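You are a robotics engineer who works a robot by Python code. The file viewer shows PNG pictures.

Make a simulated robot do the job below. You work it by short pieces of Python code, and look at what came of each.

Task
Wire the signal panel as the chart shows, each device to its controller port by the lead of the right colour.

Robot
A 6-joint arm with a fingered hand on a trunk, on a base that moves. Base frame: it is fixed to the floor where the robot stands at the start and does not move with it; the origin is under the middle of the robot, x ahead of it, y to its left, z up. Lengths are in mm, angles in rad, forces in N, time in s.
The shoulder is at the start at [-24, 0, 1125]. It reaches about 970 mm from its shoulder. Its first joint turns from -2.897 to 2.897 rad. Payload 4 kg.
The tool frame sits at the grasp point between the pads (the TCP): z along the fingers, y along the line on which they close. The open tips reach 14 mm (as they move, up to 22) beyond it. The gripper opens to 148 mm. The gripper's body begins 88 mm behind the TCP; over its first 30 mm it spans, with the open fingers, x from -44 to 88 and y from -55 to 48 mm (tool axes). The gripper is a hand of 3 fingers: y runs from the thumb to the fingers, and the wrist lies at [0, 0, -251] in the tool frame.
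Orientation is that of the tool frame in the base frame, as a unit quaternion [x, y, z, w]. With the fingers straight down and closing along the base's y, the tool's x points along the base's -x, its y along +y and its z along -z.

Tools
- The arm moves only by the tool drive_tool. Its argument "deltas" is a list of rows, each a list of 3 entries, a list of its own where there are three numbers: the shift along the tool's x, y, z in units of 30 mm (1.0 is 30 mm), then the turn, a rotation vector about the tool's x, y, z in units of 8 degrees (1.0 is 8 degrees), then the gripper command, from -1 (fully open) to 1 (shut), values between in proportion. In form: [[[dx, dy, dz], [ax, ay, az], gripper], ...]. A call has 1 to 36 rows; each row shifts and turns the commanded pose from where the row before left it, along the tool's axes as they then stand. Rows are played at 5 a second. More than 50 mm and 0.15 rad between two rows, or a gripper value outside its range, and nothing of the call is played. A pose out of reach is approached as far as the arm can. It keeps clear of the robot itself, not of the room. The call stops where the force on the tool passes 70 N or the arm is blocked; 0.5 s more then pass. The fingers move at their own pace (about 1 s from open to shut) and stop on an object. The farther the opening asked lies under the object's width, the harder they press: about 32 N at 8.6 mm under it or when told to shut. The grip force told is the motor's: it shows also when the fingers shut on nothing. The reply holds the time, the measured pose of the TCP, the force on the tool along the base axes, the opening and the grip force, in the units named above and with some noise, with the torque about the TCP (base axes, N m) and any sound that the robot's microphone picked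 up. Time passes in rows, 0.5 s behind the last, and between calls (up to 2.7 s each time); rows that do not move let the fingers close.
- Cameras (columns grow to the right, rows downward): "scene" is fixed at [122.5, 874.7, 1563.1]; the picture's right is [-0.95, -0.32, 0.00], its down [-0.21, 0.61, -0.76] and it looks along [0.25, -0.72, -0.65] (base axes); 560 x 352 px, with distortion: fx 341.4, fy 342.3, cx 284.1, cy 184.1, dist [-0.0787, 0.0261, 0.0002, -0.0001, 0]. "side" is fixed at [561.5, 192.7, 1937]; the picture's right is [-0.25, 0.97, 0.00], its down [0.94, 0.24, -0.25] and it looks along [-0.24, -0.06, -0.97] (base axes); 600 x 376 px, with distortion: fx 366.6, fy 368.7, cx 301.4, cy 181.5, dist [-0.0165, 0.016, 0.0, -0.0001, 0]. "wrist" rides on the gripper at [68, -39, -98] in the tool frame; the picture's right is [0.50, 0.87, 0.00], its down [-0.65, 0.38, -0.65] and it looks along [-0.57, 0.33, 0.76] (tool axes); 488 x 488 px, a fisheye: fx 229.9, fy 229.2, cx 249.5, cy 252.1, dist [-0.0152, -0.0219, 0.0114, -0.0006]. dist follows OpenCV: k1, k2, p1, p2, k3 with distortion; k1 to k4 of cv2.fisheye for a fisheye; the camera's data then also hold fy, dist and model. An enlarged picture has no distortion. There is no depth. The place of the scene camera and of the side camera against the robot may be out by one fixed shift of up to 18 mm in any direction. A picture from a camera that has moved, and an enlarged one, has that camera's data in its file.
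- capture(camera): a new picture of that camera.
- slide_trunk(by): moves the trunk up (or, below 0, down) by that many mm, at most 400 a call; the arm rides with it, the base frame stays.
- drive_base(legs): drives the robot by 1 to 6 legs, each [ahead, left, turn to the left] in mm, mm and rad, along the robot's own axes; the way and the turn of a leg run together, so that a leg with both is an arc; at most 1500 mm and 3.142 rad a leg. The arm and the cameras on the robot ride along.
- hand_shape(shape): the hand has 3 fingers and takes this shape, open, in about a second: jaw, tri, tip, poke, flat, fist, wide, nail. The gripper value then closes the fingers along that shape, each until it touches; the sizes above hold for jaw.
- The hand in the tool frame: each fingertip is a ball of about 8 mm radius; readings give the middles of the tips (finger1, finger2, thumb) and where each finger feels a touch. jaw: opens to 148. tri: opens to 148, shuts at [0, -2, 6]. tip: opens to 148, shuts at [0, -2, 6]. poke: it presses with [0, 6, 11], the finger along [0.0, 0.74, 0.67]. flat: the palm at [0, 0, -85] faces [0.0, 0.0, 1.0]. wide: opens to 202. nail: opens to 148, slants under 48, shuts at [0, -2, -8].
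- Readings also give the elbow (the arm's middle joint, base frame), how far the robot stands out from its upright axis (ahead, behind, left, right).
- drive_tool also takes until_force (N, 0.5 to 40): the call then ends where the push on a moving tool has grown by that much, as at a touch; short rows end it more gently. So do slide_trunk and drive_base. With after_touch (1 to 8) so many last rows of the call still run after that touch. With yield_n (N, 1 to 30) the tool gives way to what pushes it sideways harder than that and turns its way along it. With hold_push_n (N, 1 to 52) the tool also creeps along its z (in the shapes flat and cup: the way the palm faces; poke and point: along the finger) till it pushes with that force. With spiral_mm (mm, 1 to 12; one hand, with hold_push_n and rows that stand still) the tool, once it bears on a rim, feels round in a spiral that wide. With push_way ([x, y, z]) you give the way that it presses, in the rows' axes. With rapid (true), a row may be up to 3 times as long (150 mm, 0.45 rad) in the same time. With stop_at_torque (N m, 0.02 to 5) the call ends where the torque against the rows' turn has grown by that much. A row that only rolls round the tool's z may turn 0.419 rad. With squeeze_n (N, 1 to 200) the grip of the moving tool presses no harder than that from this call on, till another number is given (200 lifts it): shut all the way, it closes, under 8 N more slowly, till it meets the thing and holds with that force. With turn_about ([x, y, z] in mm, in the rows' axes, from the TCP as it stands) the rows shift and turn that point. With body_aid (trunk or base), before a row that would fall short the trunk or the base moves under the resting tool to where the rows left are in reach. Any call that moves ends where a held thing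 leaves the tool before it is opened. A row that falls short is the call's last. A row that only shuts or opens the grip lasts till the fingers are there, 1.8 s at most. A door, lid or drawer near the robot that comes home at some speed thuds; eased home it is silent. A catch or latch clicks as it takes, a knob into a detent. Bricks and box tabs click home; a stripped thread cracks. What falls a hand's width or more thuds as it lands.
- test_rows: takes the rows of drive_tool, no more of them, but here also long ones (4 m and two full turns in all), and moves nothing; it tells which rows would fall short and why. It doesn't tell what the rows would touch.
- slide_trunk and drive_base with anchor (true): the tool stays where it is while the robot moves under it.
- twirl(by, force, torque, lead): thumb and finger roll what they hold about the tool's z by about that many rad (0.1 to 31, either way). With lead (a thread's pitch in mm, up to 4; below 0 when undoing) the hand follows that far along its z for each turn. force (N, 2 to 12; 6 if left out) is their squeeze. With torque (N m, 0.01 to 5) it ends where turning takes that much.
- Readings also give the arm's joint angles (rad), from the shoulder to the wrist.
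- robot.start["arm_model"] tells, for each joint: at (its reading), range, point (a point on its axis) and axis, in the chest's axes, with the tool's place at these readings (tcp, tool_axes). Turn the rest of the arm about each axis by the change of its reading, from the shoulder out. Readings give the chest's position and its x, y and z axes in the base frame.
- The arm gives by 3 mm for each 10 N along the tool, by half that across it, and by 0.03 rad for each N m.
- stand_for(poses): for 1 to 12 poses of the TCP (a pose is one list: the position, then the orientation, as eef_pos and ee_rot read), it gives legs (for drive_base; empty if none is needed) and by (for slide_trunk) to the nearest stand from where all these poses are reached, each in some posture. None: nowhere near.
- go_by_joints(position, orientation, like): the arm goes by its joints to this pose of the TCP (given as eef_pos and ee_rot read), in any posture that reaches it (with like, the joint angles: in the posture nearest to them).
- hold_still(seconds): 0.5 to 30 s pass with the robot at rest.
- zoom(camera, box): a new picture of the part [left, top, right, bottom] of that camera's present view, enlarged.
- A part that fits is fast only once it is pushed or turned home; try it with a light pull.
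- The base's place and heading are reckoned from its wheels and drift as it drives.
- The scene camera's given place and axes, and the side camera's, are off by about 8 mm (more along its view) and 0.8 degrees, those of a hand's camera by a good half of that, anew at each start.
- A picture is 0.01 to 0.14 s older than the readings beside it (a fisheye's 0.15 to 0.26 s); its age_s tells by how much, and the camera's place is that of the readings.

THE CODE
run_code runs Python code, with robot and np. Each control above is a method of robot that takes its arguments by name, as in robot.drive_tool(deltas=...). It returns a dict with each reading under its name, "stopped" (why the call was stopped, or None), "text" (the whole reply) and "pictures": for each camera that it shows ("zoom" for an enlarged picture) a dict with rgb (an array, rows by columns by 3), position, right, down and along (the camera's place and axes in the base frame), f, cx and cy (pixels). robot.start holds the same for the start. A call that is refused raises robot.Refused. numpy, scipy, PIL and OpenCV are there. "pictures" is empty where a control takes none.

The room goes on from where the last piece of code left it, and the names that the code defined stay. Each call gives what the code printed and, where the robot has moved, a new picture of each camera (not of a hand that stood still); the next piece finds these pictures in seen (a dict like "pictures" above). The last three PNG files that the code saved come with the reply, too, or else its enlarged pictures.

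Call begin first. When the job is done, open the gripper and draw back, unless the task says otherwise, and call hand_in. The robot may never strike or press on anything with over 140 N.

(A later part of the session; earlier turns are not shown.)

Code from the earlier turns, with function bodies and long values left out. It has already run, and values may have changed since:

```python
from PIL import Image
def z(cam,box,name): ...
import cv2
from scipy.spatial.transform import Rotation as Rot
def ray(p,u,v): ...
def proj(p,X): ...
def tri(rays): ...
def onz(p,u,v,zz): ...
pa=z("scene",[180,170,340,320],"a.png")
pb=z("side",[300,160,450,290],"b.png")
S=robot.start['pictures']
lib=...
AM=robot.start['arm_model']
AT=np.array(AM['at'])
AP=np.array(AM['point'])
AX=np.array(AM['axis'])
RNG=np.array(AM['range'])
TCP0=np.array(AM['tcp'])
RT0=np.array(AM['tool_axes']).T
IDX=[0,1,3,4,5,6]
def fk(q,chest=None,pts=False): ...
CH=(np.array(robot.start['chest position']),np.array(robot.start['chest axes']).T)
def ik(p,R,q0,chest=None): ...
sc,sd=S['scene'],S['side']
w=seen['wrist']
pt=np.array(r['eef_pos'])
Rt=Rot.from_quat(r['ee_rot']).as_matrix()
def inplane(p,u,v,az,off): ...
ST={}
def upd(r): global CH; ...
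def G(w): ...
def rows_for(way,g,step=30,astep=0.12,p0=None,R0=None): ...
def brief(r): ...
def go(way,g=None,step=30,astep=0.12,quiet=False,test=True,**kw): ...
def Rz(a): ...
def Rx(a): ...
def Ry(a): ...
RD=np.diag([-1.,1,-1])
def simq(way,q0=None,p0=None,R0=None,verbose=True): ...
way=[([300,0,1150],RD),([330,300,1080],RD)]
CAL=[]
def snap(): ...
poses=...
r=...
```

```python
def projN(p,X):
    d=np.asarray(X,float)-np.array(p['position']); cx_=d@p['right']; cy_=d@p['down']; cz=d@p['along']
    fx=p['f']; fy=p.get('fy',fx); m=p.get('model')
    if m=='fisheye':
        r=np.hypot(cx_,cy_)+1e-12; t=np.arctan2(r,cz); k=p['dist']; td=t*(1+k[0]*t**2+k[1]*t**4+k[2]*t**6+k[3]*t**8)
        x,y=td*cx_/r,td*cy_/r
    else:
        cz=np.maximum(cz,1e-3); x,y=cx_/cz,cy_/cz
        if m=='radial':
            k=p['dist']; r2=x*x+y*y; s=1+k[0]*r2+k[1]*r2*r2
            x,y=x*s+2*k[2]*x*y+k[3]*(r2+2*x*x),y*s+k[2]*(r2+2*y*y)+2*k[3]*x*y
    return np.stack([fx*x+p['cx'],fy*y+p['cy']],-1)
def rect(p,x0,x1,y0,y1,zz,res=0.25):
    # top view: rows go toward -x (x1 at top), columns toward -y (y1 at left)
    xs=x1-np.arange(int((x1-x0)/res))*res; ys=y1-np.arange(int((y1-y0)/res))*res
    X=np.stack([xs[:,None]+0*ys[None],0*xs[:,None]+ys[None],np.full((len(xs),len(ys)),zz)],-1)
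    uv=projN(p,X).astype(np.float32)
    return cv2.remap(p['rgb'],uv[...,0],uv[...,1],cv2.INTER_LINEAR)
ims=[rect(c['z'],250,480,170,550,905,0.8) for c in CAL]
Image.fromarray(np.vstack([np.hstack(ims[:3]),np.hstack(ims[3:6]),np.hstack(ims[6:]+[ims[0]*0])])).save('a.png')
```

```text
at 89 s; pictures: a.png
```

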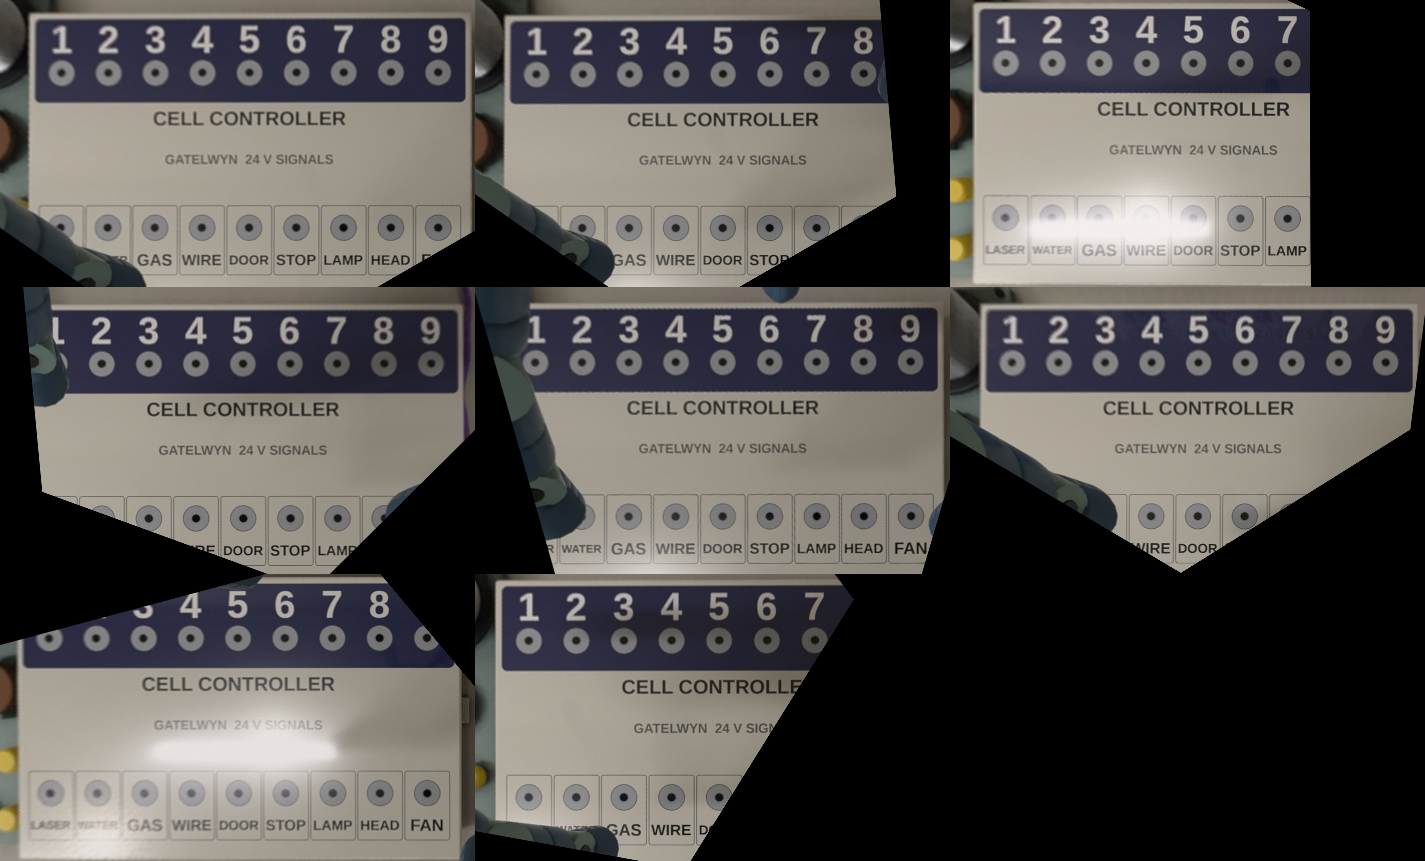

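```python
DEV=['LASER','WATER','GAS','WIRE','DOOR','STOP','LAMP','HEAD','FAN']
SOCK={}
for i in range(9):
    SOCK[DEV[i]]=np.array([299.,504-37.6*i,905]); SOCK[str(i+1)]=np.array([423.,504-37.6*i,905])
def tmpl(res,bg):
    n=int(12.5/res); yy,xx=np.mgrid[-n:n+1,-n:n+1]*res; rr=np.hypot(xx,yy)
    t=np.where(rr<3.3,0.1,np.where(rr<10.3,0.5,bg)).astype(np.float32)
    return cv2.GaussianBlur(t,(0,0),0.7/res),n
def findsock(p,k,X,win=14,res=0.25):
    h=win+13
    im=rect(p,X[0]-h,X[0]+h,X[1]-h,X[1]+h,X[2],res).astype(np.float32).mean(-1)
    t,n=tmpl(res,0.15 if k.isdigit() else 0.68)
    m=cv2.matchTemplate(im,t,cv2.TM_CCOEFF_NORMED); m[~np.isfinite(m)]=0; i,j=np.unravel_index(m.argmax(),m.shape)
    di=dj=0
    if 0<i<m.shape[0]-1 and 0<j<m.shape[1]-1:
        di=0.5*(m[i-1,j]-m[i+1,j])/(m[i-1,j]-2*m[i,j]+m[i+1,j]); dj=0.5*(m[i,j-1]-m[i,j+1])/(m[i,j-1]-2*m[i,j]+m[i,j+1])
    Y=np.array([X[0]+h-(i+di+n)*res,X[1]+h-(j+dj+n)*res,X[2]])
    return Y,m.max()
OBS=[]
for ci,c in enumerate(CAL):
    s=''
    for k,X in SOCK.items():
        Y,sc_=findsock(c['z'],k,X)
        s+=f' {k}:{sc_:.2f}'
        if sc_>0.88: OBS.append((ci,k,projN(c['z'],Y)))
    print(s)
def corr(p,x):
    # correction in camera's own axes
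    C=np.array([p['right'],p['down'],p['along']]).T
    C2=C@Rot.from_rotvec(x[3:6]).as_matrix(); o=dict(p)
    o['position']=np.array(p['position'])+C@x[:3]; o['right'],o['down'],o['along']=C2.T
    if len(x)>6:
        o['f']=p['f']*(1+x[6])
        if 'fy' in p: o['fy']=p['fy']*(1+x[6])
    return o
KS=list(SOCK)
def model(x):
    o=x[:3]; a=x[3]; e=np.array([np.sin(a),-np.cos(a),0]); n=np.array([np.cos(a),np.sin(a),0]); out={}
    for i in range(9):
        out[DEV[i]]=o+e*x[4]*i; out[str(i+1)]=o+e*x[4]*i+n*x[5]
    return out
def res_(x,nf=6):
    M=model(x[:6]); cs=[corr(c['z'],x[6:6+nf]) for c in CAL]
    return np.concatenate([projN(cs[ci],M[k])-uv for ci,k,uv in OBS])
for nf in (6,7):
    s=least_squares(res_,np.r_[299,504,905,0,37.6,124,np.zeros(nf)],loss='soft_l1',x_scale=[1,1,1,.01,.1,1,1,1,1,.01,.01,.01]+[.01]*(nf-6),args=(nf,))
    print(nf,len(OBS),np.round(s.x,4).tolist(),np.sqrt(np.mean(s.fun**2)))
    f=s.fun.reshape(-1,2)
    for ci in range(len(CAL)):
        m=[i for i,o in enumerate(OBS) if o[0]==ci]; print(ci,len(m),f[m].mean(0),f[m].std(0))
```

```text
LASER:0.31 1:0.99 WATER:0.95 2:0.99 GAS:0.95 3:0.99 WIRE:0.94 4:0.99 DOOR:0.94 5:0.99 STOP:0.94 6:0.99 LAMP:0.93 7:0.99 HEAD:0.93 8:0.99 FAN:0.92 9:0.99
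 LASER:0.28 1:0.99 WATER:0.34 2:0.99 GAS:0.94 3:0.99 WIRE:0.93 4:0.99 DOOR:0.92 5:0.99 STOP:0.90 6:0.99 LAMP:0.37 7:0.99 HEAD:0.28 8:0.97 FAN:1.00 9:0.00
 LASER:0.91 1:0.99 WATER:0.41 2:0.99 GAS:0.34 3:0.99 WIRE:0.05 4:0.99 DOOR:0.38 5:0.98 STOP:0.91 6:0.98 LAMP:0.91 7:0.98 HEAD:0.32 8:0.00 FAN:0.00 9:0.00
 LASER:1.00 1:0.46 WATER:0.28 2:0.99 GAS:0.32 3:0.99 WIRE:0.92 4:0.99 DOOR:0.92 5:0.99 STOP:0.93 6:0.99 LAMP:0.93 7:0.99 HEAD:0.28 8:0.99 FAN:1.00 9:0.99
 LASER:0.31 1:0.98 WATER:0.44 2:0.99 GAS:0.94 3:0.99 WIRE:0.94 4:0.99 DOOR:0.94 5:0.99 STOP:0.94 6:0.99 LAMP:0.93 7:0.99 HEAD:0.93 8:0.99 FAN:0.93 9:0.99
 LASER:0.27 1:0.99 WATER:0.43 2:0.99 GAS:0.34 3:0.99 WIRE:0.93 4:0.99 DOOR:0.92 5:0.99 STOP:0.49 6:0.99 LAMP:0.28 7:0.99 HEAD:1.00 8:0.99 FAN:0.00 9:0.99
 LASER:0.96 1:0.68 WATER:0.94 2:0.99 GAS:0.96 3:0.99 WIRE:0.91 4:0.99 DOOR:0.88 5:0.99 STOP:0.84 6:0.99 LAMP:0.92 7:0.99 HEAD:0.94 8:0.98 FAN:0.93 9:0.62
 LASER:0.92 1:0.99 WATER:0.92 2:0.99 GAS:0.91 3:0.96 WIRE:0.91 4:0.97 DOOR:0.27 5:0.98 STOP:1.00 6:0.98 LAMP:0.00 7:0.91 HEAD:0.00 8:1.00 FAN:0.00 9:0.00
6 109 [299.7038, 512.5039, 898.4348, -0.0068, 38.2117, 125.9063, 5.0861, -0.1168, 3.446, -0.0006, -0.0009, 0.0094] 5.352618525632741
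0 17 [0.63 0.97] [0.47 0.52]
1 13 [-1.88 -0.97] [5.37 9.83]
2 10 [1.05 0.  ] [0.46 0.37]
3 14 [-0.12  0.23] [7.69 4.68]
4 16 [ 0.22 -0.17] [0.37 0.16]
5 12 [-0.3  -3.59] [ 0.37 11.56]
6 14 [ 0.11 -1.24] [0.29 0.43]
7 13 [-3.34 -0.58] [9.94 3.43]
7 109 [299.2274, 512.0147, 898.3938, -0.0051, 38.1634, 126.1705, 4.8121, -0.3673, -1.6224, -0.0014, 0.0003, 0.0082, 0.0225] 4.87609959795155
0 17 [0.72 0.54] [0.36 0.68]
1 13 [-1.6  -0.43] [4.26 8.36]
2 10 [1.14 0.29] [0.75 1.  ]
3 14 [-0.46  0.62] [7.06 5.55]
4 16 [ 0.2  -0.09] [0.49 0.36]
5 12 [-0.09 -3.05] [0.92 9.8 ]
6 14 [-0.08 -1.26] [0.52 0.59]
7 13 [-3.13 -0.18] [9.88 2.84]
at 89 s; pictures: none, as the robot has not moved
```

```python
f=s.fun.reshape(-1,2)
OBS=[o for o,e in zip(OBS,f) if np.linalg.norm(e)<5]
for nf in (7,6):
    s=least_squares(res_,np.r_[299,504,905,0,37.6,124,np.zeros(nf)],x_scale=[1,1,1,.01,.1,1,1,1,1,.01,.01,.01]+[.01]*(nf-6),args=(nf,))
    print(nf,len(OBS),np.round(s.x,4).tolist(),np.sqrt(np.mean(s.fun**2)))
    print(np.round(np.sqrt(np.diag(np.linalg.inv(s.jac.T@s.jac)))*np.sqrt(np.mean(s.fun**2)),4).tolist())
    f=s.fun.reshape(-1,2)
    for ci in range(len(CAL)):
        m=[i for i,o in enumerate(OBS) if o[0]==ci]; print(ci,len(m),f[m].mean(0),f[m].std(0))
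for c in CAL:
    print(c['R'].T@(c['z']['position']-c['p']),c['R'].T@c['z']['along']*100,c['R'].T@c['z']['right']*100, c['z']['f'],c['z']['cx'],c['z']['cy'])
```

```text
7 103 [300.0292, 512.2162, 898.7865, -0.0081, 38.1407, 125.4998, 4.7798, -0.919, 3.5819, -0.0036, -0.0001, 0.0102, 0.0017] 0.8465952001672892
[0.2571, 0.2693, 0.2869, 0.0013, 0.0492, 0.1915, 0.3689, 0.4036, 0.7204, 0.0014, 0.0013, 0.0013, 0.003]
0 17 [0.64 0.57] [0.33 0.36]
1 12 [-0.35  1.82] [0.2  0.41]
2 10 [ 1.11 -0.21] [0.23 0.29]
3 12 [-1.41 -0.81] [0.22 0.46]
4 16 [ 0.35 -0.27] [0.14 0.18]
5 11 [-0.46 -0.37] [0.67 0.47]
6 14 [ 0.   -1.05] [0.32 0.35]
7 11 [0.02 0.28] [0.31 0.5 ]
6 103 [300.0565, 512.2615, 898.7918, -0.0082, 38.1463, 125.4863, 4.807, -0.9018, 3.9325, -0.0035, -0.0002, 0.0103] 0.8472207753533249
[0.2523, 0.2563, 0.2869, 0.0013, 0.0482, 0.19, 0.3655, 0.4023, 0.3363, 0.0014, 0.0013, 0.0013]
0 17 [0.63 0.61] [0.35 0.36]
1 12 [-0.35  1.81] [0.2 0.4]
2 10 [ 1.11 -0.22] [0.21 0.3 ]
3 12 [-1.4  -0.83] [0.22 0.48]
4 16 [ 0.35 -0.28] [0.14 0.16]
5 11 [-0.46 -0.36] [0.67 0.49]
6 14 [ 0.02 -1.05] [0.3  0.34]
7 11 [0.01 0.29] [0.31 0.49]
[ 69.8  -41.29 -97.12] [-56.62  32.77  75.63] [49.94 86.64 -0.15] 339.5 242.6 321.9
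[ 70.1  -41.39 -96.62] [-56.67  32.76  75.6 ] [49.96 86.63 -0.09] 339.5 242.6 321.9
[ 69.87 -39.51 -97.34] [-56.77  32.73  75.54] [49.88 86.67 -0.06] 339.5 242.6 321.9
[ 67.75 -40.73 -97.27] [-56.59  32.53  75.76] [49.89 86.67  0.05] 339.5 242.6 321.9
[ 69.01 -41.97 -97.52] [-56.38  32.83  75.79] [50.15 86.52 -0.18] 339.5 242.6 321.9
[ 69.47 -40.62 -98.49] [-56.83  32.64  75.53] [49.89 86.67  0.08] 339.5 242.6 321.9
[ 67.45 -37.02 -98.47] [-56.43  32.8   75.76] [50.28 86.45  0.03] 339.5 242.6 321.9
[ 69.49 -38.63 -98.31] [-56.69  32.86  75.53] [50.06 86.57 -0.11] 339.5 242.6 321.9
at 89 s; pictures: none, as the robot has not moved
```

```python
for c in CAL:
    print(c['p'],c['z']['position']-(c['p']+c['R']@np.array([68,-39,-98.])), c['w']['position']-c['z']['position'])
for i in range(4):
    r=robot.hold_still(seconds=0.5); w=robot.capture(camera='wrist')
    print(r['eef_pos'],r['ee_rot'],r['robot x, y, heading'],w['pictures']['wrist']['position'],np.round(w['pictures']['wrist']['along'],4).tolist(), [k for k in w])
upd(r)
print(fk(ST['q'])[0])
```

```text
[ 329.2  300.6 1079.5] [-1.8  -2.3  -0.88] [0. 0. 0.]
[ 349.   350.5 1010.5] [-2.1  -2.4  -1.38] [0. 0. 0.]
[ 361.5  351.4 1020.9] [-0.48 -1.88 -0.67] [0. 0. 0.]
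[ 361.1  379.  1029.3] [-1.16 -1.31 -0.73] [0. 0. 0.]
[ 338.6  301.2 1019.1] [-2.48 -1.99 -0.11] [0. 0. 0.]
[ 329.8  329.3 1029.5] [-1.53 -1.63 -0.18] [0. 0. 0.]
[ 360.1  259.2 1022.1] [-2.05  0.21  0.47] [0. 0. 0.]
[ 359.3  439.  1009.2] [-1.52 -0.36  0.17] [0. 0. 0.]
[359.3, 439.0, 1009.2] [-0.258, 0.95, -0.171, 0.045] [1.8, -2.2, 0.002] [ 300.6  402.2 1115. ] [0.4641, 0.3246, -0.8241] ['stopped', 'text', 'taken', 'pictures']
[359.3, 439.0, 1009.2] [-0.258, 0.95, -0.171, 0.045] [1.8, -2.2, 0.002] [ 300.6  402.3 1115. ] [0.4641, 0.3246, -0.8241] ['stopped', 'text', 'taken', 'pictures']
[359.3, 439.0, 1009.2] [-0.258, 0.95, -0.171, 0.045] [1.8, -2.2, 0.002] [ 300.6  402.3 1115. ] [0.4641, 0.3246, -0.8241] ['stopped', 'text', 'taken', 'pictures']
[359.3, 439.0, 1009.2] [-0.258, 0.95, -0.171, 0.045] [1.8, -2.2, 0.002] [ 300.6  402.3 1115. ] [0.4641, 0.3246, -0.8241] ['stopped', 'text', 'taken', 'pictures']
[ 359.24  439.72 1008.23]
at 91 s; pictures: scene, wrist, side
```

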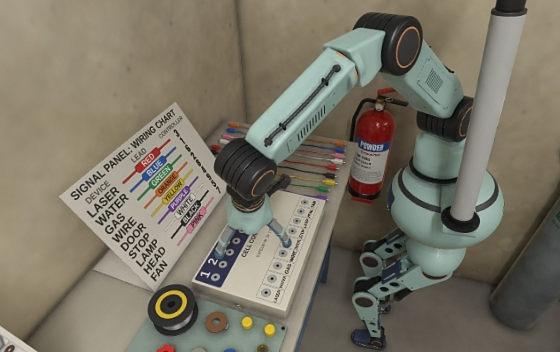

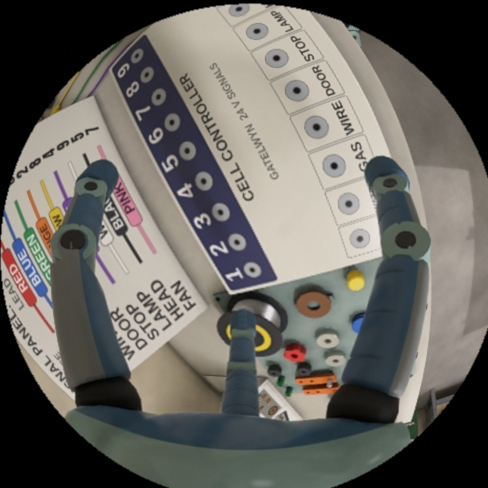

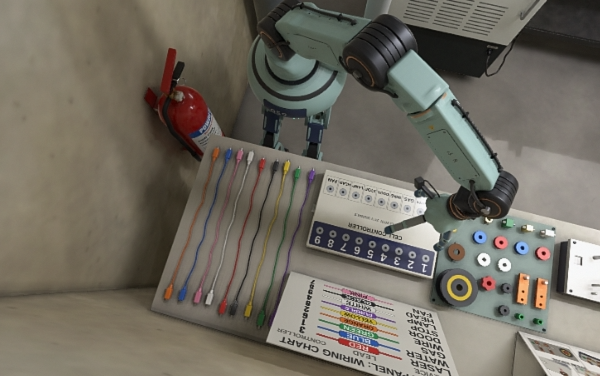

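```python
CT=np.array([[0.5,0.8660,0],[-0.6547,0.3780,-0.6547],[-0.5669,0.3273,0.7559]]).T
CT=Rot.from_matrix(CT).as_matrix(); PT=np.array([68,-39,-98.])
def fromtcp(pic,p,R):
    o=dict(pic); o['position']=p+R@PT; o['right'],o['down'],o['along']=(R@CT).T; return o
def res2(x):
    M=model(x[:6]); cs=[corr(fromtcp(c['z'],c['p'],c['R']),x[6:12]) for c in CAL]
    return np.concatenate([projN(cs[ci],M[k])-uv for ci,k,uv in OBS])
s2=least_squares(res2,np.r_[299,504,905,0,37.6,124,np.zeros(6)],x_scale=[1,1,1,.01,.1,1,1,1,1,.01,.01,.01])
print(np.round(s2.x,4).tolist(),np.sqrt(np.mean(s2.fun**2)))
f=s2.fun.reshape(-1,2)
for ci in range(len(CAL)):
    m=[i for i,o in enumerate(OBS) if o[0]==ci]; print(ci,len(m),f[m].mean(0),f[m].std(0))
# free pose per picture
M=model(s.x[:6])
for ci,c in enumerate(CAL):
    ob=[o for o in OBS if o[0]==ci]; base=corr(c['z'],s.x[6:])
    def ff(x):
        b=dict(base); b['position']=base['position']+x
        return np.concatenate([projN(b,M[k])-uv for _,k,uv in ob])
    t=least_squares(ff,np.zeros(3)); print(ci,t.x,np.sqrt(np.mean(t.fun**2)), (c['p']+c['R']@PT)-c['z']['position'])
```

```text
[301.9763, 511.0167, 899.4419, -0.0032, 37.7736, 124.2857, 3.6896, -2.0019, 5.7679, -0.0046, 0.0022, 0.0053] 0.84341610366382
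0 17 [0.39 0.26] [0.62 0.42]
1 12 [-1.15  0.45] [0.23 0.16]
2 10 [-0.02 -1.75] [0.22 0.62]
3 12 [-1.   -0.29] [0.29 0.18]
4 16 [ 0.86 -0.49] [0.12 0.23]
5 11 [-0.67  0.54] [0.4  0.15]
6 14 [-0.11  0.08] [0.35 0.25]
7 11 [1.37 1.04] [0.19 0.4 ]
0 [ 0.29  0.8  -0.32] 0.20290479216158278 [1.8  2.3  0.88]
1 [0.92 0.24 0.78] 0.2091059180934346 [2.1  2.4  1.38]
2 [-0.66 -0.02 -0.33] 0.3277566243254567 [0.48 1.88 0.67]
3 [-0.9  -0.6   0.09] 0.21311109063363806 [1.16 1.31 0.73]
4 [-0.18  0.27 -0.02] 0.14223026792686672 [2.48 1.99 0.11]
5 [-0.57 -0.61  0.64] 0.4048499280281549 [1.53 1.63 0.18]
6 [ 0.36 -0.54 -0.43] 0.23703919755520503 [ 2.05 -0.21 -0.47]
7 [ 0.22  0.17 -0.42] 0.2829887863662786 [ 1.52  0.36 -0.17]
at 91 s; pictures: none, as the robot has not moved
```

```python
def blend(pic,p,R,a=0.5,b=0.5):
    o=dict(pic); o['position']=(1-a)*np.array(pic['position'])+a*(p+R@PT)
    C0=Rot.from_matrix(np.array([pic['right'],pic['down'],pic['along']]).T); C1=Rot.from_matrix(R@CT)
    C=(C0*Rot.from_rotvec((C0.inv()*C1).as_rotvec()*b)).as_matrix(); o['right'],o['down'],o['along']=C.T; return o
def res3(x):
    M=model(x[:6]); cs=[corr(blend(c['z'],c['p'],c['R'],x[12],x[13]),x[6:12]) for c in CAL]
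    return np.concatenate([projN(cs[ci],M[k])-uv for ci,k,uv in OBS])
s3=least_squares(res3,np.r_[299,504,905,0,37.6,124,np.zeros(6),.5,.5],x_scale=[1,1,1,.01,.1,1,1,1,1,.01,.01,.01,1,1])
print(np.round(s3.x,4).tolist(),np.sqrt(np.mean(s3.fun**2)))
print(np.round(np.sqrt(np.diag(np.linalg.inv(s3.jac.T@s3.jac)))*np.sqrt(np.mean(s3.fun**2)),4).tolist())
poses=[([330,200,1020],Rz(0)@RD),([290,60,980],Rz(0)@RD)]
r=go(poses); snap()
r=go([([290,-60,980],Rz(0)@RD)]); snap()
r=go([([290,-20,980],Rz(-70)@RD)]); snap()
r=go([([290,-20,980],Rz(60)@RD)]); snap()
Image.fromarray(np.hstack([c['z']['rgb'] for c in CAL[8:11]])).save('a.png')
```

```text
[300.481, 512.7079, 900.1671, -0.0051, 38.1474, 125.5049, 4.6408, -0.463, 2.959, -0.0051, -0.0001, 0.0067, 0.5191, -0.6446] 0.5441970718647502
[0.1876, 0.1945, 0.2039, 0.0009, 0.0383, 0.1425, 0.2417, 0.2749, 0.2782, 0.0009, 0.0009, 0.0009, 0.0435, 0.1023]
  p [289.3, 60.4, 978.2] F [-0.4, 0.1, 0.2] w 147.9 gf 0.1 q [-0.2   0.01  0.    2.39 -0.04  0.61 -1.35]  {}
  p [289.7, -57.6, 980.0] F [0.0, -0.6, -0.8] w 147.9 gf 0.0 q [ 0.19  0.01  0.    2.39  0.04  0.62 -1.8 ]  {}
  p [292.6, -21.6, 979.8] F [0.3, 0.4, 0.2] w 147.9 gf 0.0 q [ 0.07  0.    0.    2.4   0.01  0.62 -0.43]  {}
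  p [289.0, -20.0, 979.4] F [0.4, 0.2, -0.1] w 147.9 gf 0.0 q [ 0.07 -0.01  0.    2.4   0.02  0.61 -2.7 ]  {}
at 105 s; pictures: scene, wrist, side, a.png
```

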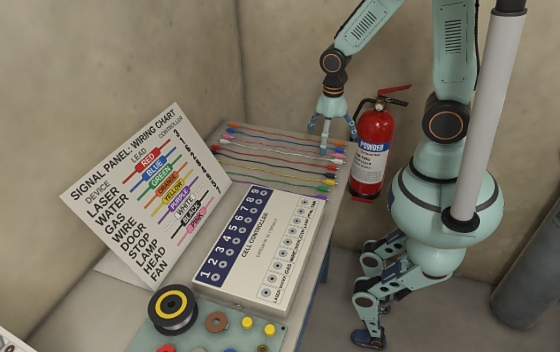

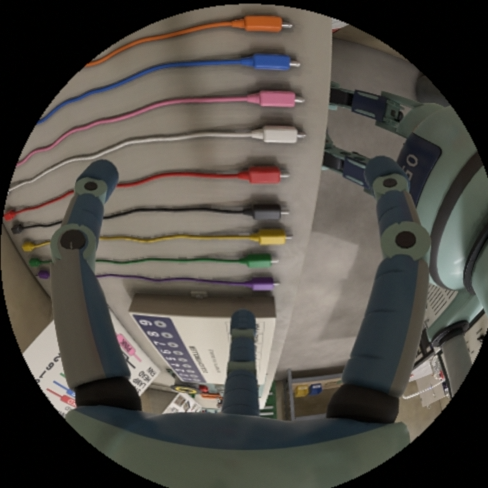

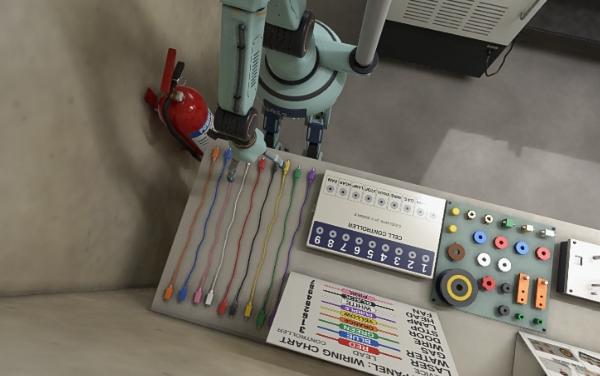

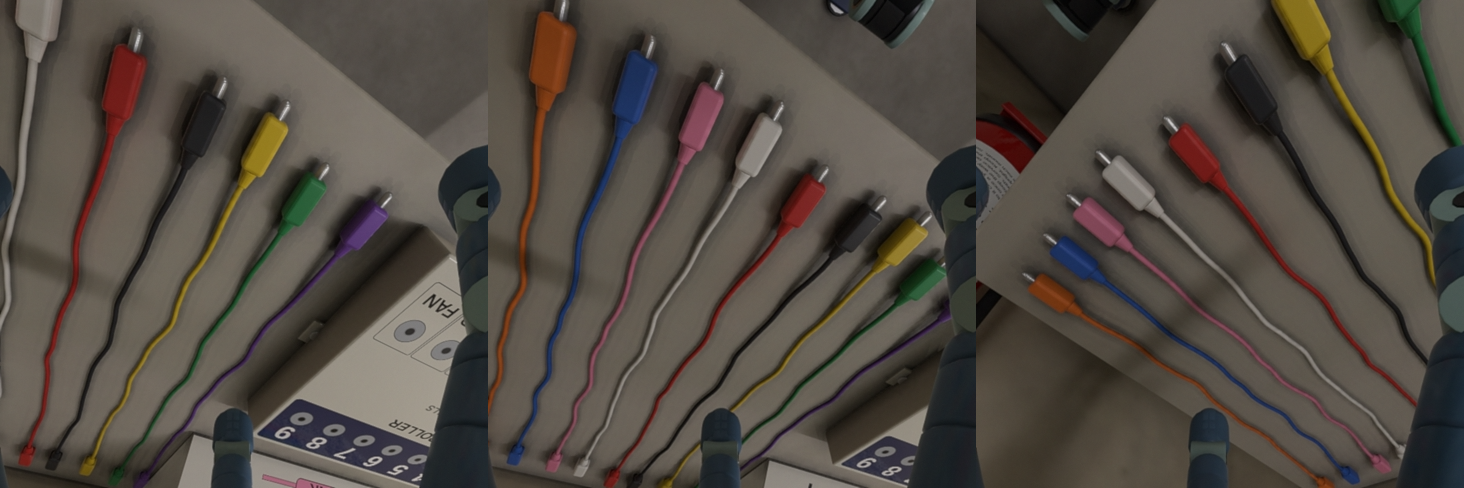

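```python
s3=least_squares(lambda x:res3(np.r_[x,0.5,0]),s3.x[:12],x_scale=[1,1,1,.01,.1,1,1,1,1,.01,.01,.01])
print(np.round(s3.x,4).tolist(),np.sqrt(np.mean(s3.fun**2)))
XW=s3.x[6:12].copy(); SOCK=model(s3.x[:6])
def W(pic,p=None,R=None):
    return corr(blend(pic,ST['p'] if p is None else p,ST['R'] if R is None else R,0.5,0),XW)
cs=[W(c['z'],c['p'],c['R']) for c in CAL[8:12]]
print(tri([ray(cs[0],139,26),ray(cs[1],828-488,164),ray(cs[2],1164-976,116)]))
print(tri([ray(cs[0],224,76),ray(cs[1],885-488,196),ray(cs[2],1223-976,41)]))
print(tri([ray(cs[1],652-488,35),ray(cs[2],1044-976,234)]))
print(tri([ray(cs[1],783-488,100),ray(cs[2],1096-976,150)]))
zc=robot.zoom(camera='wrist',box=[235,115,315,195])['pictures']['zoom']; Image.fromarray(zc['rgb']).save('b.png'); zc=W(zc)
ims=[rect(c,230,330,-110,150,866,0.25) for c in cs+[zc]]
Image.fromarray(np.vstack([ims[1],ims[3],ims[4]])).save('a.png')
```

```text
[300.7732, 512.0996, 899.5657, -0.0055, 38.0415, 125.1536, 4.4272, -1.0297, 4.0341, -0.0045, 0.0005, 0.0074] 0.6080976856003608
(array([243.55, -13.34, 866.64]), [1.3096978993794957, 0.458225980076357, 1.5981214519303248])
(array([240.55,  29.55, 866.37]), [1.4104285922228685, 0.36890745200841824, 1.480156867351013])
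(array([ 240.47, -122.33,  866.07]), [0.7197016513582328, 0.7197016513583441])
(array([231.23, -54.  , 866.3 ]), [0.7973789267639507, 0.7973789267640137])
at 105 s; pictures: b.png, a.png
```

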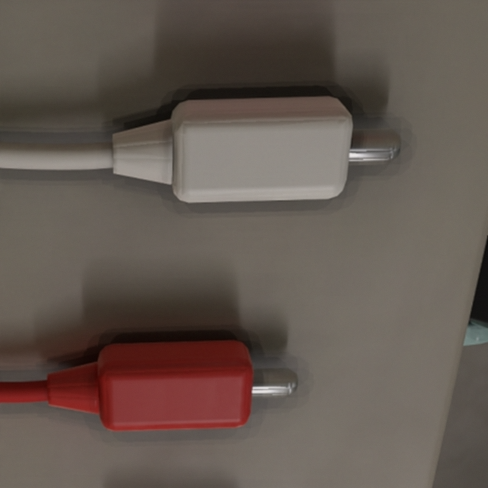

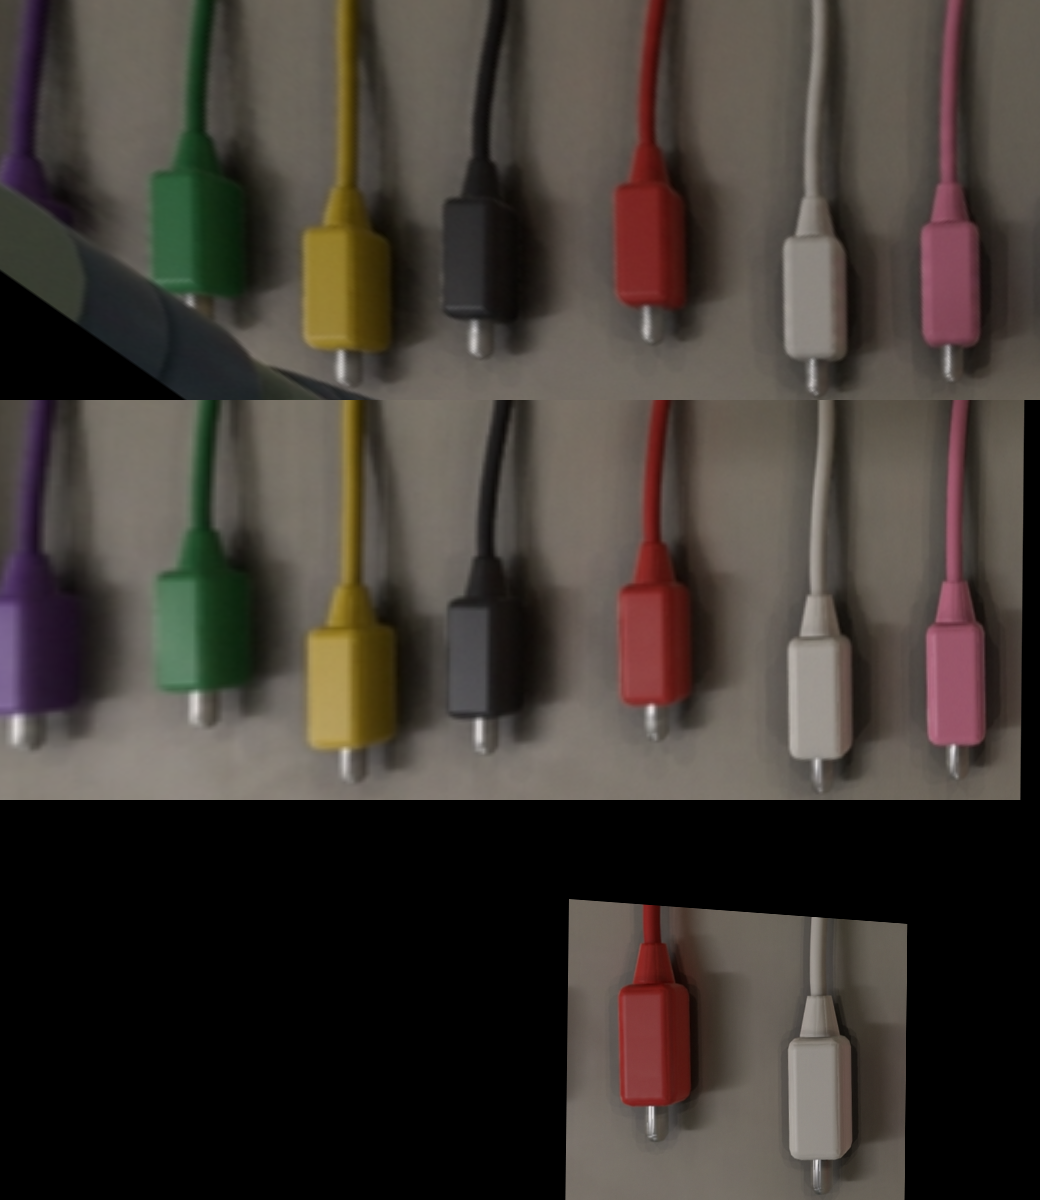

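```python
ps1=robot.zoom(camera='side',box=[205,140,325,190])['pictures']['zoom']
ims=[rect(c,225,325,-185,165,866.3,0.25) for c in cs]
im=Image.fromarray(np.vstack([ims[0],ims[1],ims[3]])); im.save('a.png')
FOBS={'scene':[],'side':[]}
for cam,p in (('scene',pa),('side',pb)):
    s=''
    # coarse offset from one known socket
    uv={'scene':(345,165),'side':(318,121)}[cam]; off=onz(p,*uv,SOCK['DOOR'][2])-SOCK['DOOR']
    for k,X in SOCK.items():
        Y,sc_=findsock(p,k,X+off,win=10); s+=f' {sc_:.2f}'
        if 0.8<sc_<0.9995: FOBS[cam].append((p,X,projN(p,Y)))
    print(cam,off,s)
XF={}
for cam in FOBS:
    def ff(x): return np.r_[np.concatenate([projN(corr(p,x),X)-uv for p,X,uv in FOBS[cam]]),x[:3]/15*0.3,x[3:]/0.014*0.3]
    t=least_squares(ff,np.zeros(6),x_scale=[1,1,1,.001,.001,.001]); XF[cam]=t.x; print(cam,np.round(t.x,4).tolist(),np.sqrt(np.mean(t.fun**2)))
Image.fromarray(np.vstack([rect(corr(ps1,XF['side']),225,325,-185,165,866.3,0.25),rect(corr(S['side'],XF['side']),225,325,-185,165,866.3,0.25),rect(corr(S['scene'],XF['scene']),225,325,-185,165,866.3,0.25)])).save('b.png')
```

```text
scene [ -4.37 -18.65   0.  ]  0.91 0.98 0.91 0.98 0.92 0.99 0.91 0.99 0.92 0.99 0.92 0.99 0.92 0.99 0.92 0.99 0.91 0.99
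side [5.35 4.86 0.  ]  0.83 0.98 0.86 0.98 0.91 0.98 0.92 0.98 0.92 0.98 0.92 0.98 0.92 0.98 0.92 0.98 0.92 0.98
scene [-5.1458, 5.0636, -13.2046, -0.006, -0.0031, 0.0136] 0.07078389210782593
side [1.0775, -0.0288, -3.9742, 0.0059, -0.0045, 0.0001] 0.08808715632378807
at 105 s; pictures: a.png, b.png
```

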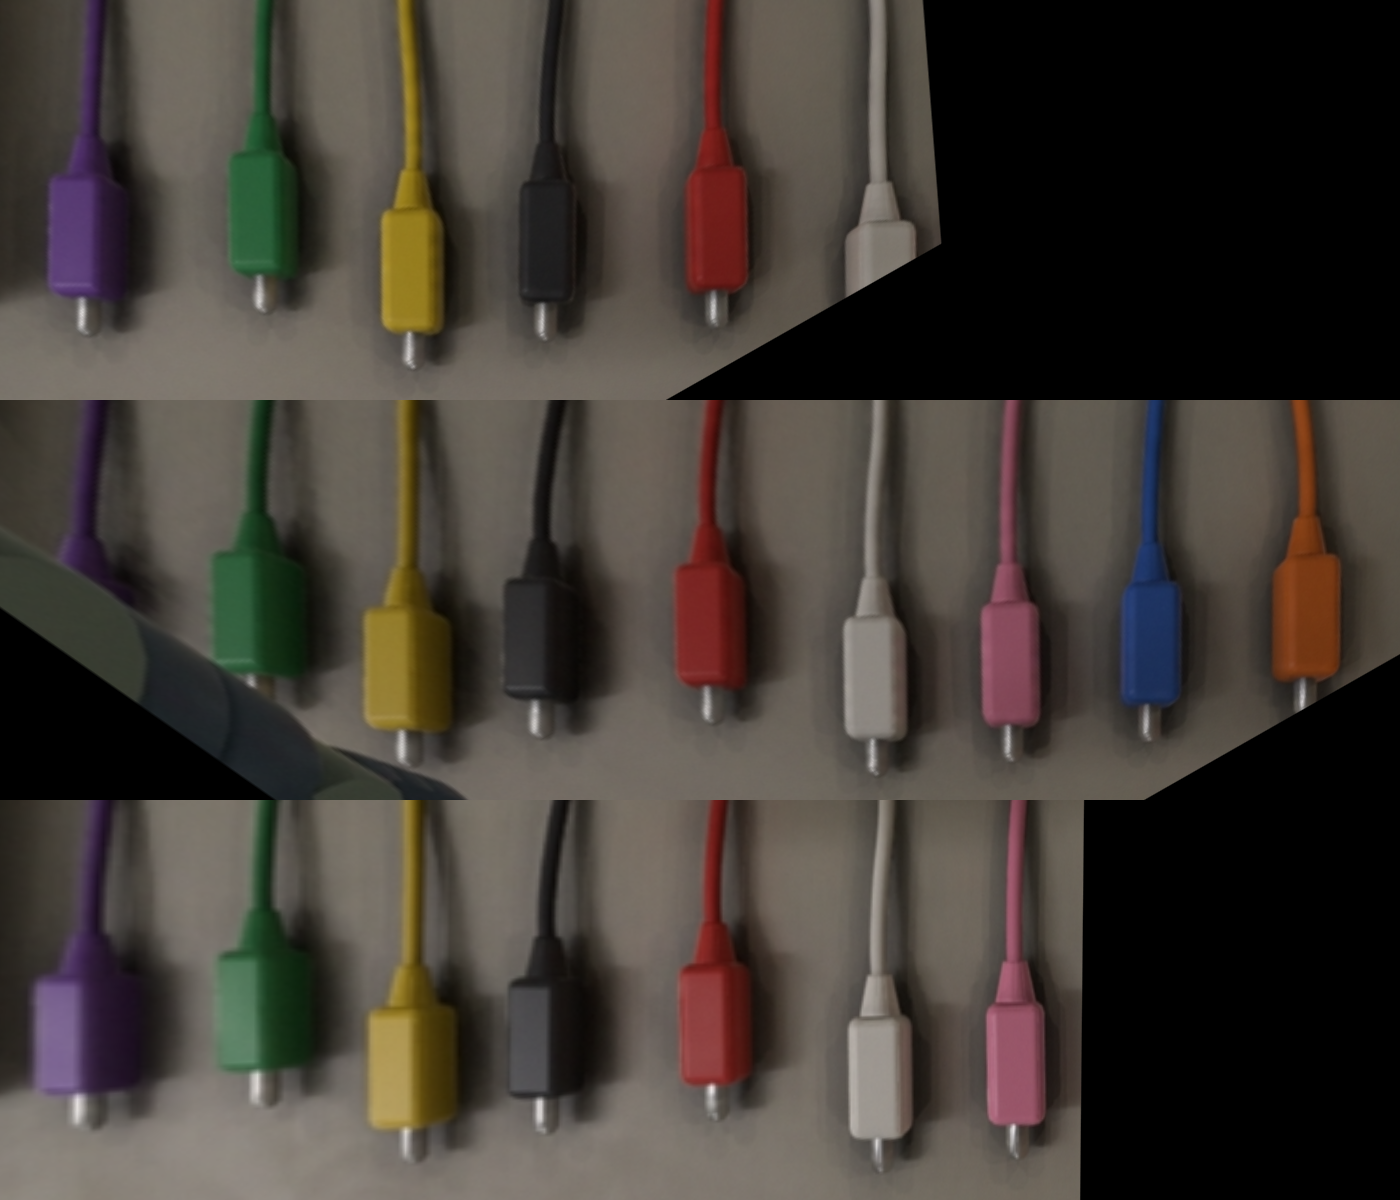

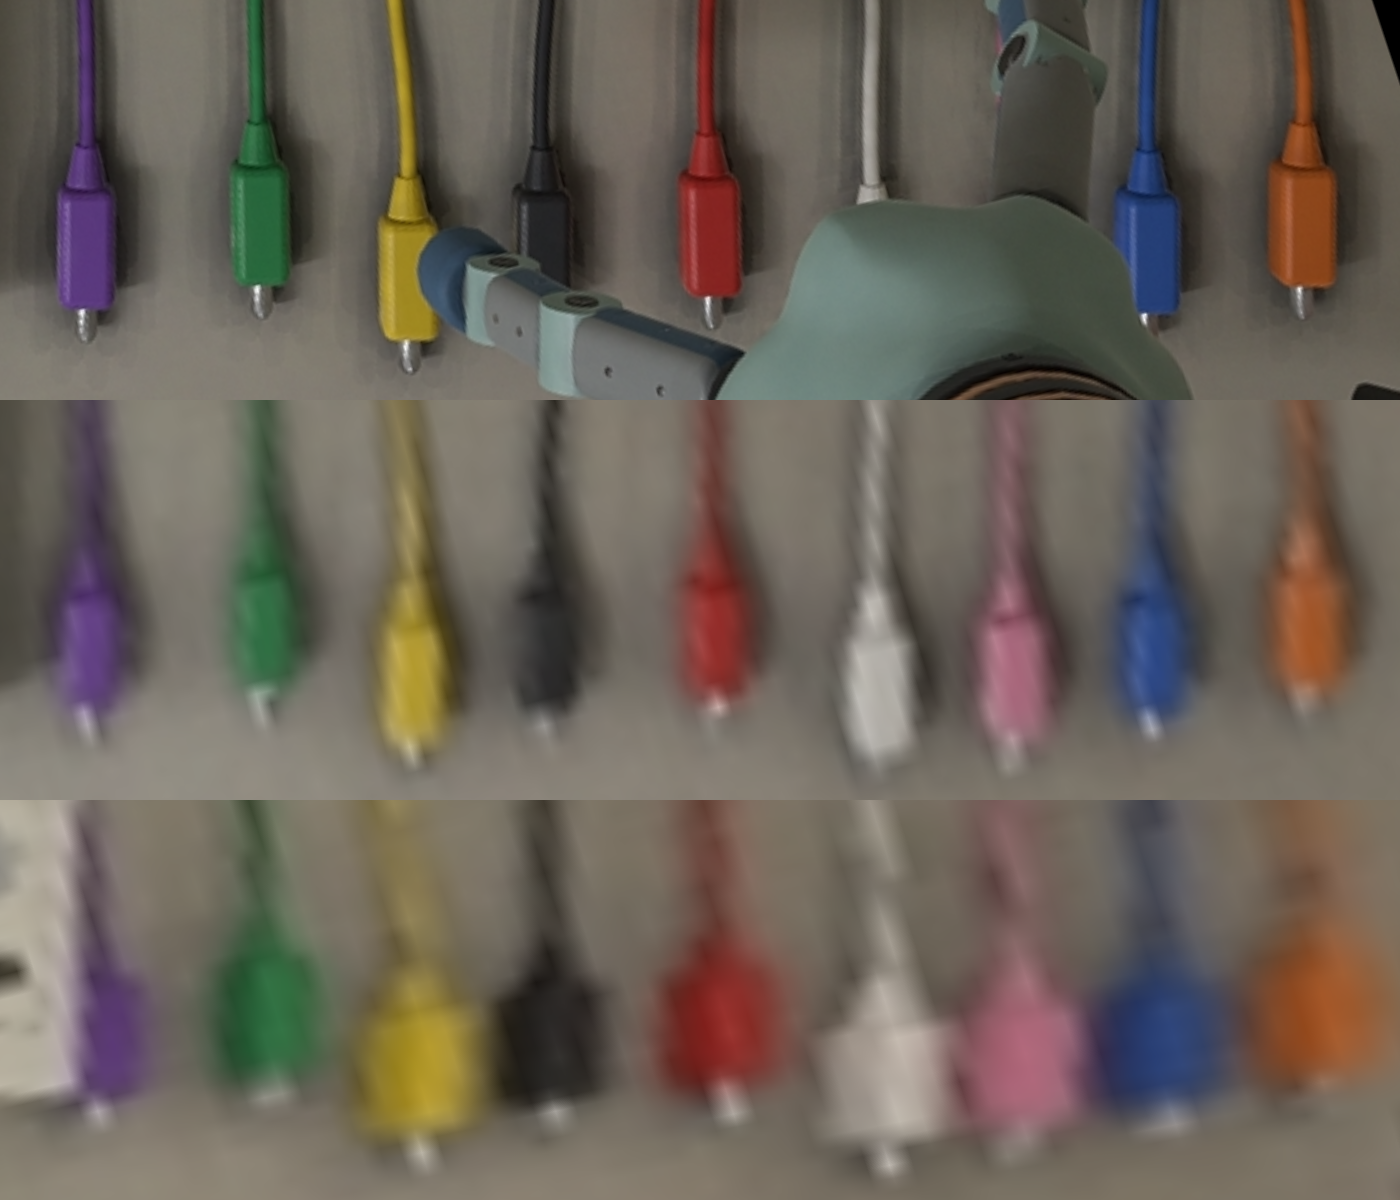

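```python
ZT=859.3; ZP=SOCK['DOOR'][2]; ZA=866.3
def Rpick(yaw,tau):
    # yaw: direction the pin points (deg); tau: tilt from vertical
    d=np.array([np.cos(np.radians(yaw)),np.sin(np.radians(yaw)),0]); s,c=np.sin(np.radians(tau)),np.cos(np.radians(tau))
    zz=s*d+np.array([0,0,-c]); yy=-c*d+np.array([0,0,-s]); return np.array([np.cross(yy,zz),yy,zz]).T
PINCH=np.array([0,8.65,6.])
def F(cam,box):
    p=robot.zoom(camera=cam,box=[float(b) for b in box])['pictures']['zoom']
    return W(p) if cam=='wrist' else corr(p,XF[cam])
def look(cam,X,half):
    # enlarged picture around a base-frame point; half in mm
    base=corr(S[cam],XF[cam]) if cam!='wrist' else W(fromtcp(S['wrist'],ST['p'],ST['R']))
    uv=projN(base,np.array(X,float)); d=np.linalg.norm(np.array(X)-base['position']); h=base['f']*half/d
    H,Wd=S[cam]['rgb'].shape[:2]; hw=h*Wd/H
    l,t=np.clip(uv[0]-hw,0,Wd-2*hw),np.clip(uv[1]-h,0,H-2*h)
    return F(cam,[l,t,l+2*hw,t+2*h])
def mosaic(ims,name='a.png',h=None,cols=None):
    ims=[i['rgb'] if isinstance(i,dict) else i for i in ims]
    h=h or max(i.shape[0] for i in ims)
    ims=[cv2.resize(i,(int(i.shape[1]*h/i.shape[0]),h),interpolation=cv2.INTER_AREA) if i.shape[0]!=h else i for i in ims]
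    cols=cols or len(ims); rws=[np.hstack(ims[i:i+cols]) for i in range(0,len(ims),cols)]
    w=max(r.shape[1] for r in rws)
    Image.fromarray(np.vstack([np.pad(r,((0,0),(0,w-r.shape[1]),(0,0))) for r in rws])).save(name)
R1=Rpick(180,48)
tgt=np.array([272.7,-122.7,ZT+9.4])
way=[([300,-60,1020],RD),([300,-100,1000],Rz(-90)@RD),(tgt+[0,0,80]-R1@PINCH,R1),(tgt+[0,0,35]-R1@PINCH,R1)]
qs,e=simq(way)
print(R1, fk(qs[-1],pts=True)[2])
```

```text
sim [ 300.  -60. 1020.] [ 0.2  -0.06  2.31  0.04  0.76 -1.79] 0.0
  sim [ 300. -100. 1000.] [ 0.32  0.01  2.31  0.06  0.7  -0.36] 0.0
  sim [ 271.37 -122.7   959.14] [ 0.25  0.57  1.84 -0.16  1.43 -0.17] 0.0
  sim [ 271.37 -122.7   914.14] [ 0.25  0.66  1.83 -0.16  1.34 -0.15] 0.0
[[ 0.    0.67 -0.74]
 [ 1.   -0.    0.  ]
 [ 0.   -0.74 -0.67]] [array([-46.61,   0.2 , 958.81]), array([ -24.46,    0.2 , 1124.83]), array([ 260.61,  -63.61, 1362.04]), array([ 345.51,  -87.65, 1285.28]), array([ 457.75, -122.7 , 1081.84]), array([ 405.71, -122.7 , 1034.99])]
at 105 s; pictures: none, as the robot has not moved
```

```python
r=go(way[:3],G(26))
r=go(way[3:],step=15)
print(r['fingertips'])
a=look('wrist',ST['p']+R1@PINCH-[0,0,15],55); b=look('scene',tgt+[30,0,40],70); c=look('side',tgt,60)
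mosaic([a,b,c],h=450)
Image.fromarray(rect(a,230,320,-175,-70,ZA,0.2)).save('b.png')
```

```text
p [271.2, -121.6, 961.2] F [-0.7, -1.1, -0.1] w 26.2 gf 0.1 q [ 0.25  0.56  0.    1.84 -0.16  1.43 -0.16]  {}
  p [272.7, -123.4, 913.9] F [-0.6, -0.9, -0.9] w 26.2 gf 0.1 q [ 0.25  0.66  0.    1.83 -0.17  1.34 -0.15]  {}
[[18.4, 9.9, 5.7], [-18.5, 10.2, 5.7], [0.3, -21.2, 6.3]]
at 113 s; pictures: scene, wrist, side, a.png, b.png
```

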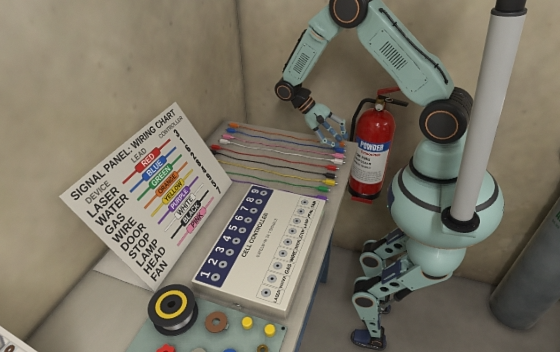

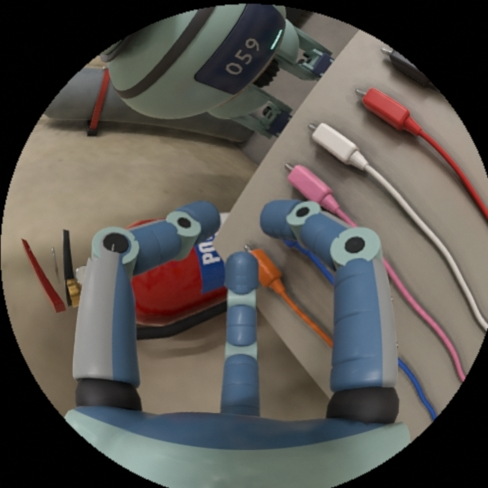

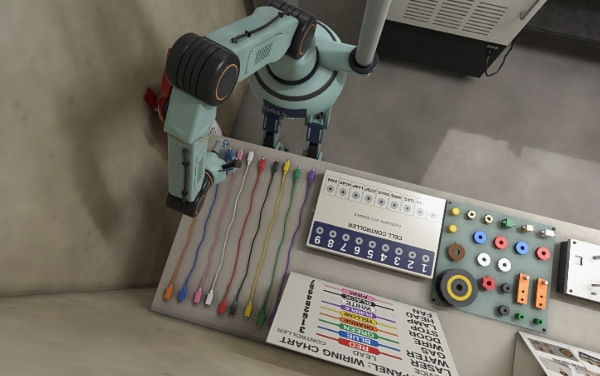

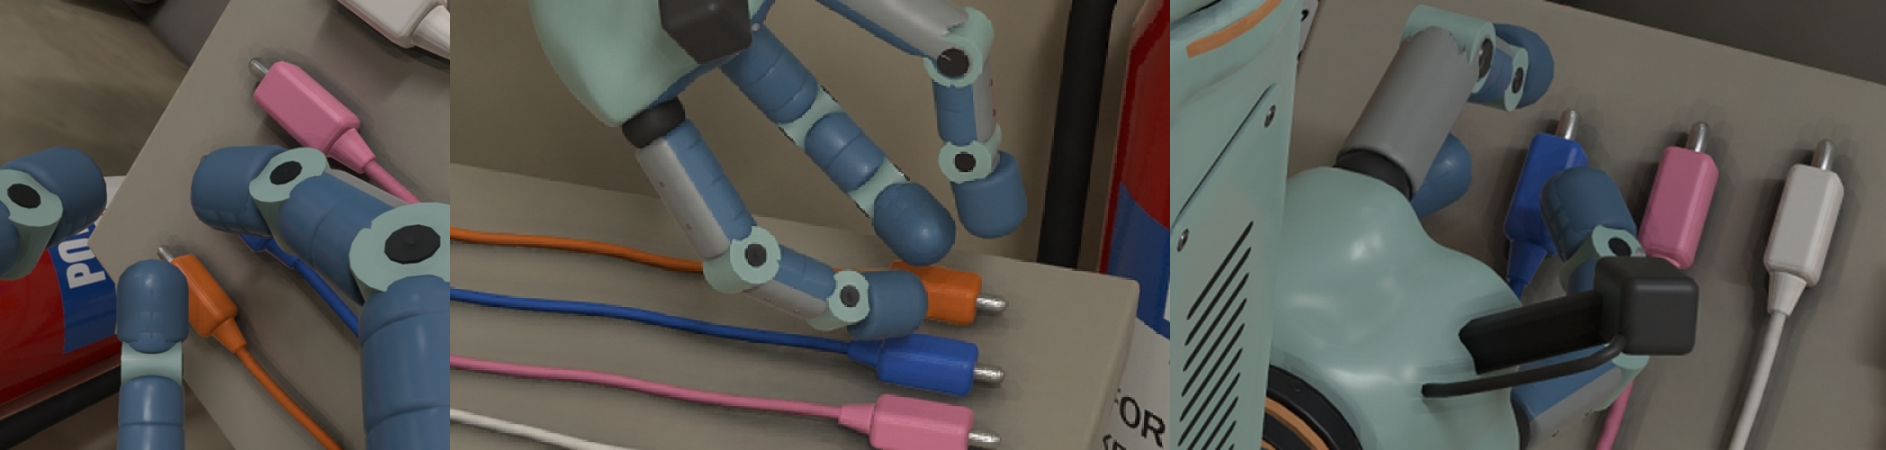

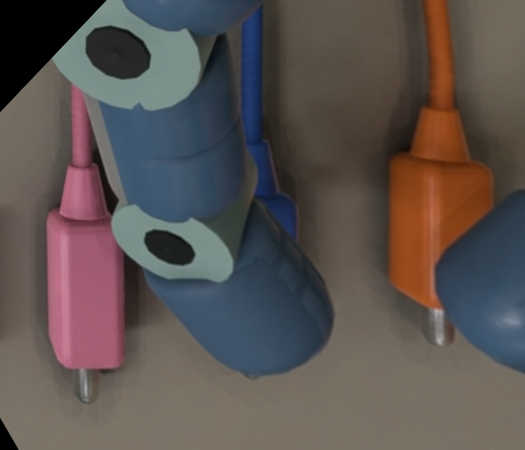

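```python
A_hover=dict(p=ST['p'].copy(),R=ST['R'].copy(),a=a)
def Rins(yaw,beta):
    # yaw: direction in which the hand leans (deg), beta: lean from vertical; thumb is low
    d=np.array([np.cos(np.radians(yaw)),np.sin(np.radians(yaw)),0]); s,c=np.sin(np.radians(beta)),np.cos(np.radians(beta))
    zz=-s*d+np.array([0,0,-c]); yy=-c*d+np.array([0,0,s]); return np.array([np.cross(yy,zz),yy,zz]).T
print(Rins(180,42), Ry(-90)@R1)
poses=[([300,-100,1020],R1),([330,100,1050],Rpick(180,0)),([330,400,1000],Rins(180,42)),([330,450,960],Rins(180,42)),([390,420,980],Rins(225,42)),([390,420,960],Rins(270,42)),([390,330,990],Rins(270,42)),([380,300,1030],Rpick(270,0)),([370,300,980],Rpick(270,48)),([370,380,960],Rpick(270,48)),([330,340,1000],Rpick(215,45))]
qs,e=simq(poses)
print(robot.test_rows(deltas=rows_for(poses,-1,step=1000,astep=3))['text'])
```

```text
[[ 0.    0.74  0.67]
 [ 1.   -0.   -0.  ]
 [ 0.    0.67 -0.74]] [[ 0.    0.74  0.67]
 [ 1.   -0.    0.  ]
 [ 0.    0.67 -0.74]]
  sim [ 300. -100. 1020.] [ 0.2   0.49  1.73 -0.13  1.61 -0.16] 0.0
  sim [ 330.  100. 1050.] [-0.3  -0.02  2.16 -0.05  0.88  0.33] 0.0
  sim [ 330.  400. 1000.] [-1.15  0.42  2.03 -1.32  0.8   2.19] 0.0
  sim [330. 450. 960.] [-1.19  0.59  1.88 -1.31  0.82  2.22] 0.0
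  sim [390. 420. 980.] [-0.81  0.39  2.1  -2.7   0.2   2.65] 0.0
  sim [390. 420. 960.] [-0.55  0.52  1.88 -1.89 -0.58  1.04] 0.132
  sim [390. 330. 990.] [-0.38  0.38  2.02 -1.97 -0.69  0.98] 0.132
  sim [ 380.  300. 1030.] [-0.52  0.3   1.82 -2.86 -0.85  1.91] 0.284
  sim [370. 300. 980.] [-0.56  0.74  1.31 -2.86 -1.52  2.35] 1.035
  sim [370. 380. 960.] [-0.7   1.18  0.55 -2.86 -2.01  2.66] 1.035
  sim [ 330.  340. 1000.] [-0.61  0.84  1.15 -2.86 -1.78  3.  ] 1.035
would fall short: row 3, 4, 5, 6, 7, 8, 9, 10, 11 (row 3: the arm would meet the robot's body; short by 115.0 mm and 0.279 rad; another posture of the arm reaches the last pose; with body_aid the robot looks for a place from which the rows are in reach)
fingertips at the last pose, as now bent (base frame): [[320.0, 356.0, 989.0], [341.0, 327.0, 989.0], [312.0, 329.0, 1011.0]]
at 113 s; pictures: scene, wrist, side
```

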